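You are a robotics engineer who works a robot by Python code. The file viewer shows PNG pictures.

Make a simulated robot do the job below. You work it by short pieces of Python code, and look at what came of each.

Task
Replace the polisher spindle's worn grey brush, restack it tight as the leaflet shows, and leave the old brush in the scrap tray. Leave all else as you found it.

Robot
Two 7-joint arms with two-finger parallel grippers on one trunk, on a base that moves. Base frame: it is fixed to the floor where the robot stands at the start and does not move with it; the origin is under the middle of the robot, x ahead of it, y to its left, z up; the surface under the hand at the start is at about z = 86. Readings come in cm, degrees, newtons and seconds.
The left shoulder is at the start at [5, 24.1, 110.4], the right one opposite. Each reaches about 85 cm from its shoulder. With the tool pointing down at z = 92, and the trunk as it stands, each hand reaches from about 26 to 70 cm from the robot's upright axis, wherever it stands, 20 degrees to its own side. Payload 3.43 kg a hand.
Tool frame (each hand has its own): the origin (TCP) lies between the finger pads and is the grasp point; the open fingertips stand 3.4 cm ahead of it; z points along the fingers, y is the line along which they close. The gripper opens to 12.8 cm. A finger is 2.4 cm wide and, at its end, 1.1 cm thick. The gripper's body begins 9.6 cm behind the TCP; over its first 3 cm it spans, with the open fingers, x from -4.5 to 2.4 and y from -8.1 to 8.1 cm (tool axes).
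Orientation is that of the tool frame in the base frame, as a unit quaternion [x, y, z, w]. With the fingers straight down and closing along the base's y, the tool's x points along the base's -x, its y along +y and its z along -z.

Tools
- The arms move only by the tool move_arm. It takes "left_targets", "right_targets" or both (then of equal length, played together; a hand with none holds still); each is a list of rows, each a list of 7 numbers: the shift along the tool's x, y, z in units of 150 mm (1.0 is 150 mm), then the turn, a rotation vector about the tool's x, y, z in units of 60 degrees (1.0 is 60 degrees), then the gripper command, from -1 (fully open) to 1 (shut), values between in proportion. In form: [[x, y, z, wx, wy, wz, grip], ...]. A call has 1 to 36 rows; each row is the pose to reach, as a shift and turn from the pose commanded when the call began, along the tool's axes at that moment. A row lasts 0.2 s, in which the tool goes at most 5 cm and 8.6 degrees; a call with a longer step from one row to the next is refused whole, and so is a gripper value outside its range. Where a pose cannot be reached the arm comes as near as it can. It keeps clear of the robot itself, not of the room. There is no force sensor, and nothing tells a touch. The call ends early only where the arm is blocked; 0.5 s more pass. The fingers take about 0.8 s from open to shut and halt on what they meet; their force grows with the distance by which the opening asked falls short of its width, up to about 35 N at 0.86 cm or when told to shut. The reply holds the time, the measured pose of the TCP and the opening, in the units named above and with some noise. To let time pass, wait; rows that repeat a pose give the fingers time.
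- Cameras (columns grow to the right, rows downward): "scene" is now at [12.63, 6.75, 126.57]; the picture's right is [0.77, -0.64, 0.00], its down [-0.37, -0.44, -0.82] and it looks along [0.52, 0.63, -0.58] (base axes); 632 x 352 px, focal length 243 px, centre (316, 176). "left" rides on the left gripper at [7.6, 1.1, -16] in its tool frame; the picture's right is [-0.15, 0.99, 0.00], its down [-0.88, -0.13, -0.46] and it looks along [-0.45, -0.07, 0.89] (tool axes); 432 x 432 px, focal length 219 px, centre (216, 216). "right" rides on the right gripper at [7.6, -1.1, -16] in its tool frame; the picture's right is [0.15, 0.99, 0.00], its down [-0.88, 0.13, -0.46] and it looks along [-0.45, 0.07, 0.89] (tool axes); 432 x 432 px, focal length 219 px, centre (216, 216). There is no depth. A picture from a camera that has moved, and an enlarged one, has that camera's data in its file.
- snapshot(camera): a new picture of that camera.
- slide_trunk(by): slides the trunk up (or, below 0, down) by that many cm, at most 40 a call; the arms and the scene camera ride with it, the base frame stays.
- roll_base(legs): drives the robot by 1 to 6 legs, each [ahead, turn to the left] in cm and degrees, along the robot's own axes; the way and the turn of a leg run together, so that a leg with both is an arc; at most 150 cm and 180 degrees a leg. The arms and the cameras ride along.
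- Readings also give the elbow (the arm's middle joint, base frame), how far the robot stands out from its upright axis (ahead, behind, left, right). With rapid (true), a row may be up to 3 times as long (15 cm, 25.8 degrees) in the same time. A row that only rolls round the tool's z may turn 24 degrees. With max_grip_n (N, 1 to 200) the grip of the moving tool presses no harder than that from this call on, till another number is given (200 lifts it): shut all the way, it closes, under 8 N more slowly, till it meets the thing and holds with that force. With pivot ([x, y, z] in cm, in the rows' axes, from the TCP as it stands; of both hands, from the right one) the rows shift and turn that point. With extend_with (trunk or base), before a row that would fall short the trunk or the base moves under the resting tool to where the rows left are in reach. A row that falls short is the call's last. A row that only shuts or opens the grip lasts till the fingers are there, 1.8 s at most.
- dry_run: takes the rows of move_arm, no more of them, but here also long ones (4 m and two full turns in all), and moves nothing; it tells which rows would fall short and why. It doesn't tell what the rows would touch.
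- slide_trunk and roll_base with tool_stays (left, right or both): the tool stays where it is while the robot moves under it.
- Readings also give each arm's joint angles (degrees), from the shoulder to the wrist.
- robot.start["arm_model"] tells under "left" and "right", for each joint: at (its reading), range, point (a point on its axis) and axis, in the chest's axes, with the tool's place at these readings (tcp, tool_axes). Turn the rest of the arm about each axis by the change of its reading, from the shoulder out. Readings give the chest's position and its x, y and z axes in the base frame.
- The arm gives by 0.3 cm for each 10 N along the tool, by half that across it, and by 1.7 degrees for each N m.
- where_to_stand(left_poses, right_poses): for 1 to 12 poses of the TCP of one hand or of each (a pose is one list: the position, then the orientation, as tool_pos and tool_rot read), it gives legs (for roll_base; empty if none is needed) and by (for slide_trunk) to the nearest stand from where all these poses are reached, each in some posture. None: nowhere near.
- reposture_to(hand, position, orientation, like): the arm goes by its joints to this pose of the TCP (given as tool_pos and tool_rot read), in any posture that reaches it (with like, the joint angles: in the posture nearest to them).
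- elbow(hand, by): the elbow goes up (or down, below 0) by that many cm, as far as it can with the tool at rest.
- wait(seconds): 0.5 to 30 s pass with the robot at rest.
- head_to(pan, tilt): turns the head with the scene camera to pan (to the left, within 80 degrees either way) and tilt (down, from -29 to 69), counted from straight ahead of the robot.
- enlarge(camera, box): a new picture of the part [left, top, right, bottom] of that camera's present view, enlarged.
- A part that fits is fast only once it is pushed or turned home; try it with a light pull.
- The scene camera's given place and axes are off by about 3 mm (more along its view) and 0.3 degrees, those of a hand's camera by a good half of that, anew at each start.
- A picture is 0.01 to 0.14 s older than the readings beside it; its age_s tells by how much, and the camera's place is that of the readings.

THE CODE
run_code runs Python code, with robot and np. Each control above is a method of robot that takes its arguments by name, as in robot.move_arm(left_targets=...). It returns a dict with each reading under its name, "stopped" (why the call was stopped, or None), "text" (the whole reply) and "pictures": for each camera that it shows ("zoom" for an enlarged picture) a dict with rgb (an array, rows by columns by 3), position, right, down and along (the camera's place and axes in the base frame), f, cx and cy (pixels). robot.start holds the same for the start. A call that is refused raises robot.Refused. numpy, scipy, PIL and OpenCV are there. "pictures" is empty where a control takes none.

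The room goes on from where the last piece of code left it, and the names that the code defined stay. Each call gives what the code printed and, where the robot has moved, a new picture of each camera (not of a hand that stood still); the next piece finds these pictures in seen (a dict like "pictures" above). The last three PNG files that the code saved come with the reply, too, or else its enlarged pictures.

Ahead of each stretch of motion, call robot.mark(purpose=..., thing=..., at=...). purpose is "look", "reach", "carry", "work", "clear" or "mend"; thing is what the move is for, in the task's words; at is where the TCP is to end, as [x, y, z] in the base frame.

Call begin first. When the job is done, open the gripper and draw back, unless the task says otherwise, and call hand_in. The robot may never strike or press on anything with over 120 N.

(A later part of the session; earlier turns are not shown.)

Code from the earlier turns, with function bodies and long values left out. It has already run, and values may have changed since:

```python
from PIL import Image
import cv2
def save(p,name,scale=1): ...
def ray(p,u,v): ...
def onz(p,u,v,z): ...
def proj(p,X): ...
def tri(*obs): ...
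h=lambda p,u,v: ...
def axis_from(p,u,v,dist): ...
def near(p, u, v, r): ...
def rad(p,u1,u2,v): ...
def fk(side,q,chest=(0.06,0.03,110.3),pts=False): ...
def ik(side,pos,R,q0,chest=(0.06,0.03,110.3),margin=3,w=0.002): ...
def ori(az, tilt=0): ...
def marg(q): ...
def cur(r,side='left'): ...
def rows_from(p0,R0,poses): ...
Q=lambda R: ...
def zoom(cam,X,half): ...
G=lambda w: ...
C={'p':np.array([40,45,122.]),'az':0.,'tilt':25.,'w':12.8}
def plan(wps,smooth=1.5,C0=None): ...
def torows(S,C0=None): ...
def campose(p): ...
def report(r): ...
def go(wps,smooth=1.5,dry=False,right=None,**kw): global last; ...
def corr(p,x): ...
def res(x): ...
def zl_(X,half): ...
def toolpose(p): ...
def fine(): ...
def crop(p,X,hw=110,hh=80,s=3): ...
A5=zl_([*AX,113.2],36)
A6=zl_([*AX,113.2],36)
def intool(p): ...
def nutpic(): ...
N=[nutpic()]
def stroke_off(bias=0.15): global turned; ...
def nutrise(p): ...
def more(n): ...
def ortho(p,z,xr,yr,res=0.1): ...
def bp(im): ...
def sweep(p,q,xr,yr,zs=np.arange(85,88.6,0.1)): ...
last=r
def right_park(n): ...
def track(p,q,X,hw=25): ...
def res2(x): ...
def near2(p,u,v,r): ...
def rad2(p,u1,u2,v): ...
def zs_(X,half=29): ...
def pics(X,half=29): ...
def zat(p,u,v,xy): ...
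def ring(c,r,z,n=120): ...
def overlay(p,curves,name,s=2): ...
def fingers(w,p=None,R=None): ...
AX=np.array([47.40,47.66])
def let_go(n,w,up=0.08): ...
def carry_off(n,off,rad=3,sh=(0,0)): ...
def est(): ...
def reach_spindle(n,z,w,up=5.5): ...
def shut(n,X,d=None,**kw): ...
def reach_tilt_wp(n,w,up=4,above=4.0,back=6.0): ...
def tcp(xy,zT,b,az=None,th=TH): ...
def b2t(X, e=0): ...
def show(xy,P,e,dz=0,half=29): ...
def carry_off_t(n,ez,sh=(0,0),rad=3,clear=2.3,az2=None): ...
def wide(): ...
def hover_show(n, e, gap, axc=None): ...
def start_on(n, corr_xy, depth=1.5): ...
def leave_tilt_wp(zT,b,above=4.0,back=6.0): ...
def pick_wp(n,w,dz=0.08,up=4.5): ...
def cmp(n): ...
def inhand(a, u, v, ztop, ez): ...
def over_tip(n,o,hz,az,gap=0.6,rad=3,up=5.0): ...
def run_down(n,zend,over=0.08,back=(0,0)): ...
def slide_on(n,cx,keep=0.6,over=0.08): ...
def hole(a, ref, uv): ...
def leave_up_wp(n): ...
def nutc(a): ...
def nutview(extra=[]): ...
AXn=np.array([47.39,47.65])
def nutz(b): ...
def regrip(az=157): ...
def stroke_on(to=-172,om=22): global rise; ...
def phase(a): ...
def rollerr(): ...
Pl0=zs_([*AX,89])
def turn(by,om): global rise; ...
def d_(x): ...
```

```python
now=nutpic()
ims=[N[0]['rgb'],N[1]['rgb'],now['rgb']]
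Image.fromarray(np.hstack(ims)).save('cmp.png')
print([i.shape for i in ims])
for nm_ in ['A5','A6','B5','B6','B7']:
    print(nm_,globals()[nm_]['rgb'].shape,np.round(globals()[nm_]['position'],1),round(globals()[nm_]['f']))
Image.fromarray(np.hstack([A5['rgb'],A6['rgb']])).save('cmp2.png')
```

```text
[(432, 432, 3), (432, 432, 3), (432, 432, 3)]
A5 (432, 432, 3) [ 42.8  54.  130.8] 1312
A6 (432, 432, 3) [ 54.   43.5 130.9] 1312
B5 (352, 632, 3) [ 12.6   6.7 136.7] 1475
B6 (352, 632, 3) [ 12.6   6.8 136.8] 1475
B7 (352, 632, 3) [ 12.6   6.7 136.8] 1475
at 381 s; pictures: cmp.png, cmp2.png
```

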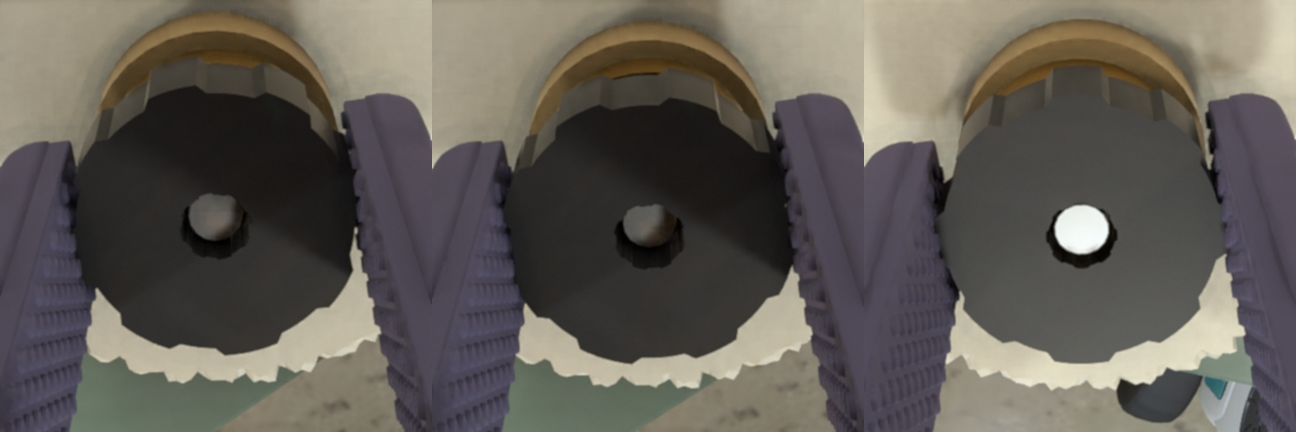

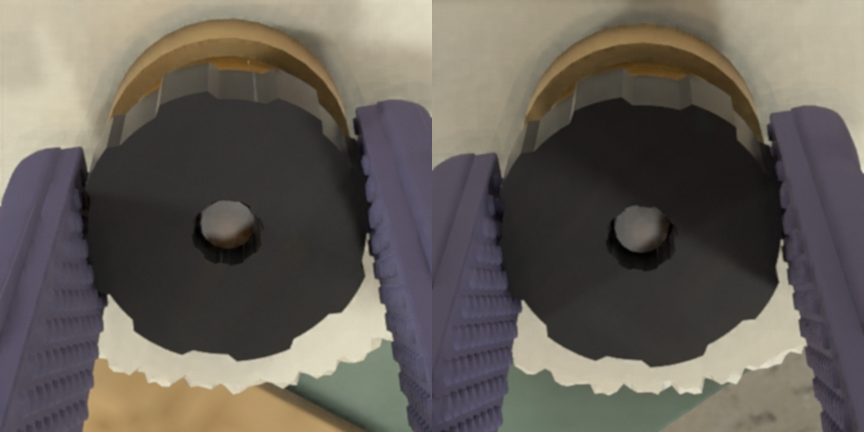

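```python
ims=[A5,A6,N[0],N[1],N[2],now]
cs=[]
for p_ in ims:
    g=p_['rgb'].astype(np.float32)
    cx_={0:228,1:208}.get(len(cs),216)
    c=g[180:290,cx_-45:cx_+45]
    c=(np.clip(c/120,0,1)**0.6*255).astype(np.uint8)
    cs.append(cv2.resize(c,None,fx=3,fy=3,interpolation=cv2.INTER_CUBIC))
    prof=g[225:285,cx_-6:cx_+7].mean((1,2));print(np.round(prof).astype(int).tolist())
Image.fromarray(np.hstack(cs)).save('cmp.png')
Pl2=zs_([*AX,89])
Image.fromarray(np.hstack([Pl0['rgb'],Pl2['rgb']])).save('cmp2.png')
```

```text
[109, 110, 110, 110, 110, 109, 109, 106, 102, 97, 91, 85, 77, 68, 58, 50, 45, 40, 38, 36, 36, 35, 30, 20, 12, 10, 10, 11, 13, 15, 16, 17, 18, 19, 21, 21, 23, 24, 29, 37, 43, 47, 47, 48, 47, 47, 48, 48, 48, 48, 48, 48, 48, 48, 48, 47, 48, 47, 48, 48]
[99, 99, 100, 101, 102, 103, 104, 104, 105, 105, 104, 104, 103, 102, 100, 97, 95, 92, 89, 85, 79, 75, 68, 63, 59, 55, 43, 23, 6, 2, 3, 5, 7, 9, 10, 11, 12, 14, 15, 16, 17, 19, 19, 23, 31, 39, 46, 49, 50, 50, 50, 50, 50, 51, 51, 51, 50, 51, 51, 50]
[99, 97, 95, 92, 88, 84, 80, 75, 70, 64, 58, 52, 48, 44, 34, 19, 5, 2, 2, 4, 6, 8, 9, 10, 12, 13, 14, 15, 17, 18, 19, 20, 26, 35, 43, 47, 48, 48, 48, 49, 49, 48, 49, 49, 49, 49, 49, 49, 49, 49, 48, 49, 49, 49, 49, 49, 48, 49, 49, 49]
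[94, 92, 91, 91, 90, 89, 87, 84, 81, 77, 72, 67, 63, 59, 54, 48, 42, 37, 33, 29, 23, 15, 6, 2, 2, 3, 5, 6, 8, 9, 10, 11, 12, 13, 14, 15, 16, 17, 18, 18, 18, 19, 26, 35, 44, 48, 50, 50, 50, 50, 50, 50, 50, 50, 50, 50, 51, 50, 50, 50]
[53, 52, 50, 50, 48, 45, 42, 39, 36, 33, 31, 30, 29, 27, 26, 25, 23, 18, 8, 2, 2, 2, 3, 5, 7, 8, 10, 11, 12, 13, 14, 15, 16, 17, 17, 18, 18, 19, 19, 19, 19, 20, 20, 24, 34, 46, 50, 51, 51, 51, 50, 50, 50, 50, 50, 50, 50, 51, 50, 51]
[244, 245, 246, 246, 247, 247, 247, 247, 247, 247, 248, 248, 249, 249, 249, 250, 250, 250, 250, 250, 250, 249, 248, 245, 241, 239, 237, 215, 157, 82, 29, 13, 13, 13, 13, 13, 14, 15, 16, 17, 19, 24, 39, 62, 78, 83, 82, 83, 83, 83, 83, 84, 84, 85, 84, 84, 85, 85, 85, 85]
at 381 s; pictures: cmp.png, cmp2.png
```

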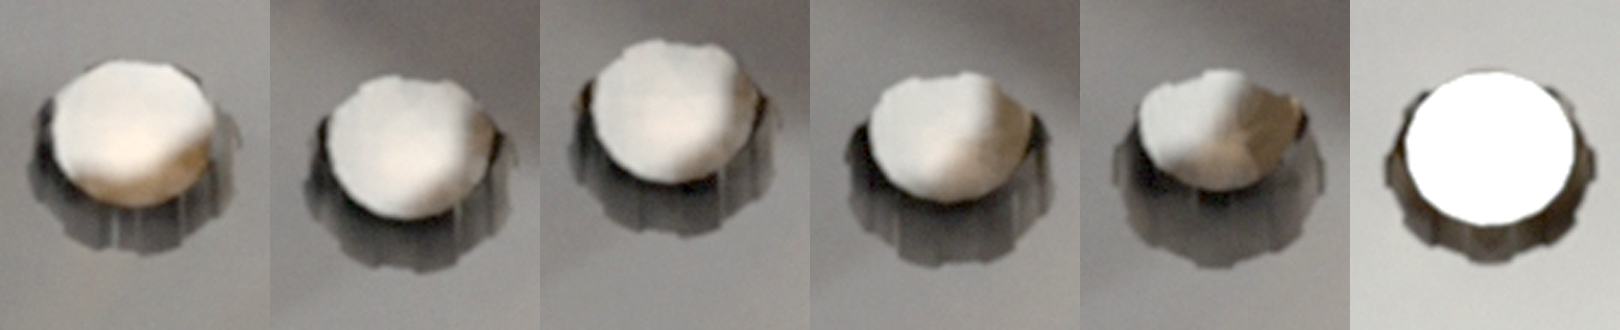

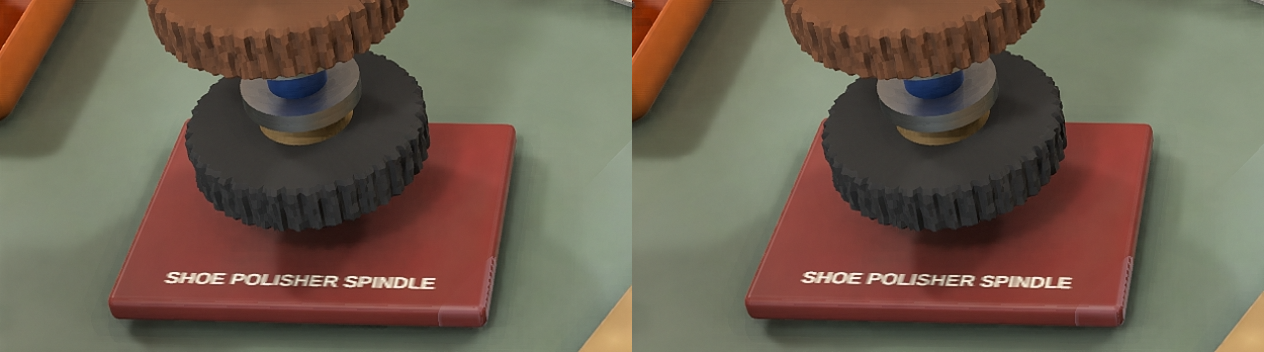

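```python
re,sl=turn(14,5)
print(last['left_tool_pos'],last['left_grip_width'],last['text'].split('left joints allow')[1][:60])
```

```text
t 382.4 stopped None cmd [ 47.39  47.65 114.9 ] -168.2 0.0 | err [ 0.14 -0.06  0.11] [-0.23 -0.02  1.17] w 4.25 q [125.9, 61.0, -110.0, 71.3, 102.5, -106.6, -157.8] chest z 120.37
   roll err (np.float64(1.17), np.float64(1.16)) slip -12.6
[47.53, 47.59, 115.01] 4.25  a turn about the tool's z of: [10.0, -330.0]
trunk travel l
at 382 s; pictures: scene, left, 660_zoom.png
```

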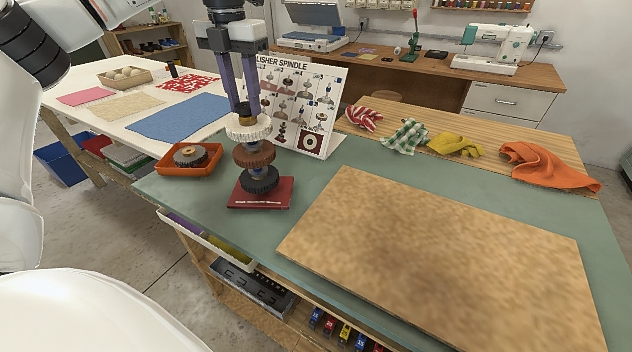

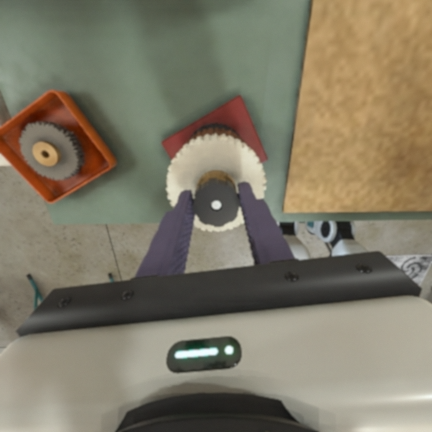

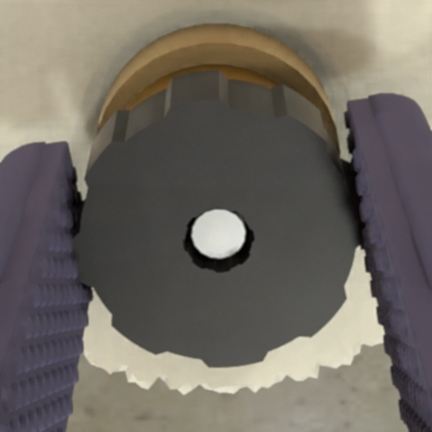

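```python
wp=[dict(p=[*AXn,120.5],w=9),dict(p=[37,39,122.5],w=12.8,az=-150)]
C_w=C['w'];C['w']=7
go(wp,dry=True)
C['w']=C_w
```

```text
7 rows; every row is in reach
at 382 s; pictures: scene
```

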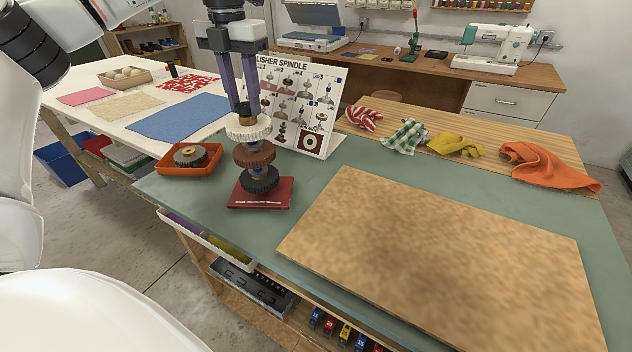

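```python
wp=[dict(p=[*AXn,121],w=9,v=3),dict(p=[42,31,123],w=12.8,az=-150)]
C_w=C['w'];C['w']=7
S_=plan(wp,1.5);chk=robot.dry_run(left_targets=torows(S_))['text'];print(chk)
C['w']=C_w
if 'every row is in reach' in chk:
    robot.mark(purpose='clear',thing='spindle nut',at=[42,31,123])
    go([dict(w=7,n=1),dict(w=7,n=2)],smooth=0)
    if last['left_grip_width']>5.5:
        go(wp)
        za=robot.enlarge(camera='scene',box=[140,80,320,220])['pictures']['zoom'];save(za,'final1.png',2)
        zb_=robot.enlarge(camera='scene',box=[205,95,305,215])['pictures']['zoom'];save(zb_,'final2.png',2)
```

```text
every row is in reach
t 383.3 stopped None cmd [ 47.39  47.65 114.9 ] -168.2 0.0 | err [0.08 0.04 0.18] [-0.13  0.1   0.13] w 6.96 q [125.9, 61.0, -109.9, 71.1, 102.4, -106.7, -159.0] chest z 120.38
t 385.4 stopped None cmd [ 42.  31. 123.] -150.0 0.0 | err [-0.09 -0.03  0.28] [-0.11 -0.03  0.27] w 12.77 q [139.5, 51.5, -110.2, 90.5, 120.3, -109.2, -111.1] chest z 120.63
at 385 s; pictures: scene, left, final1.png, final2.png
```

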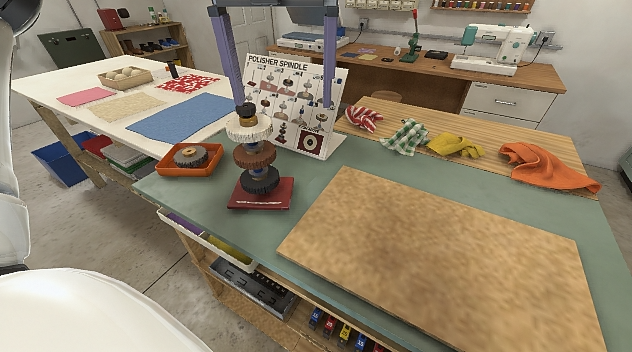

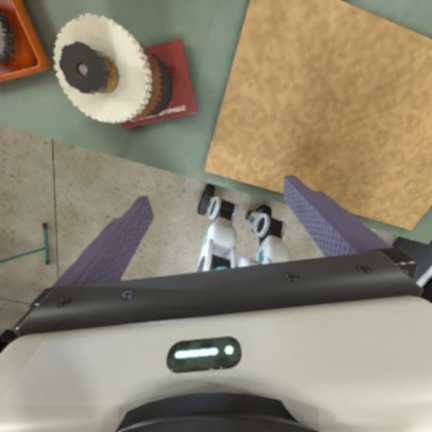

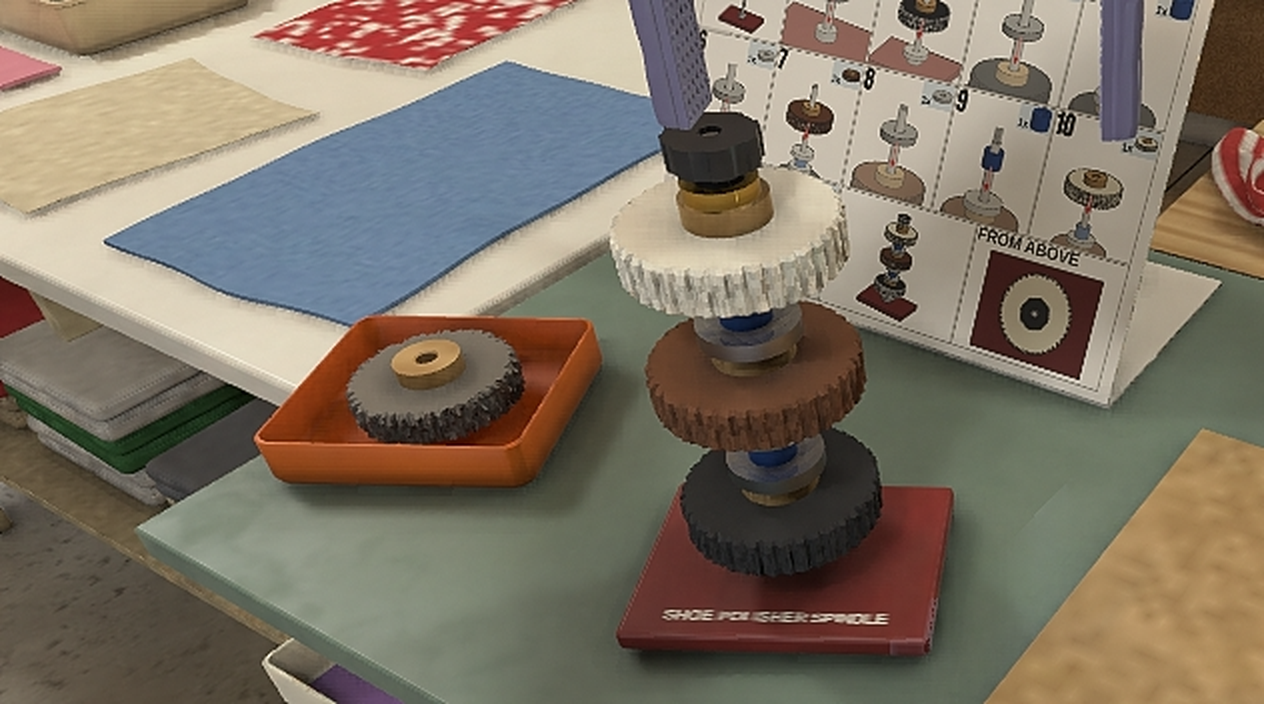

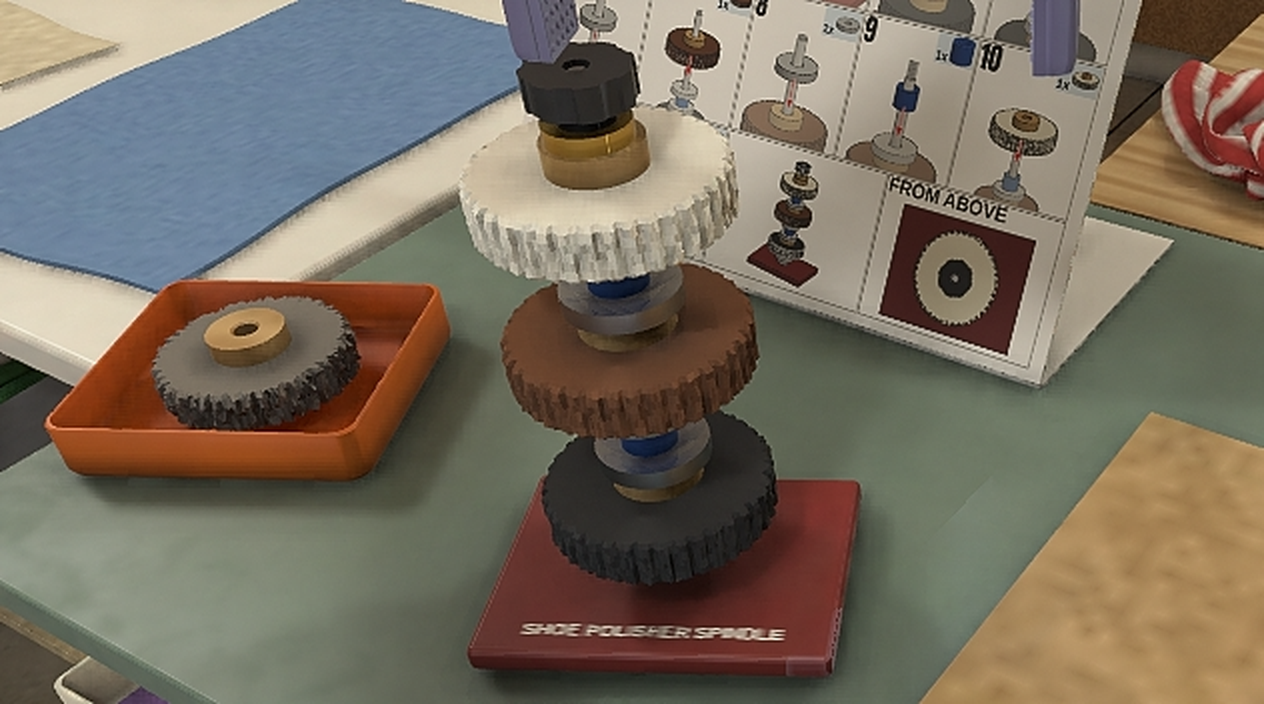

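Request:
hand_in()

```text
Handed in.
```

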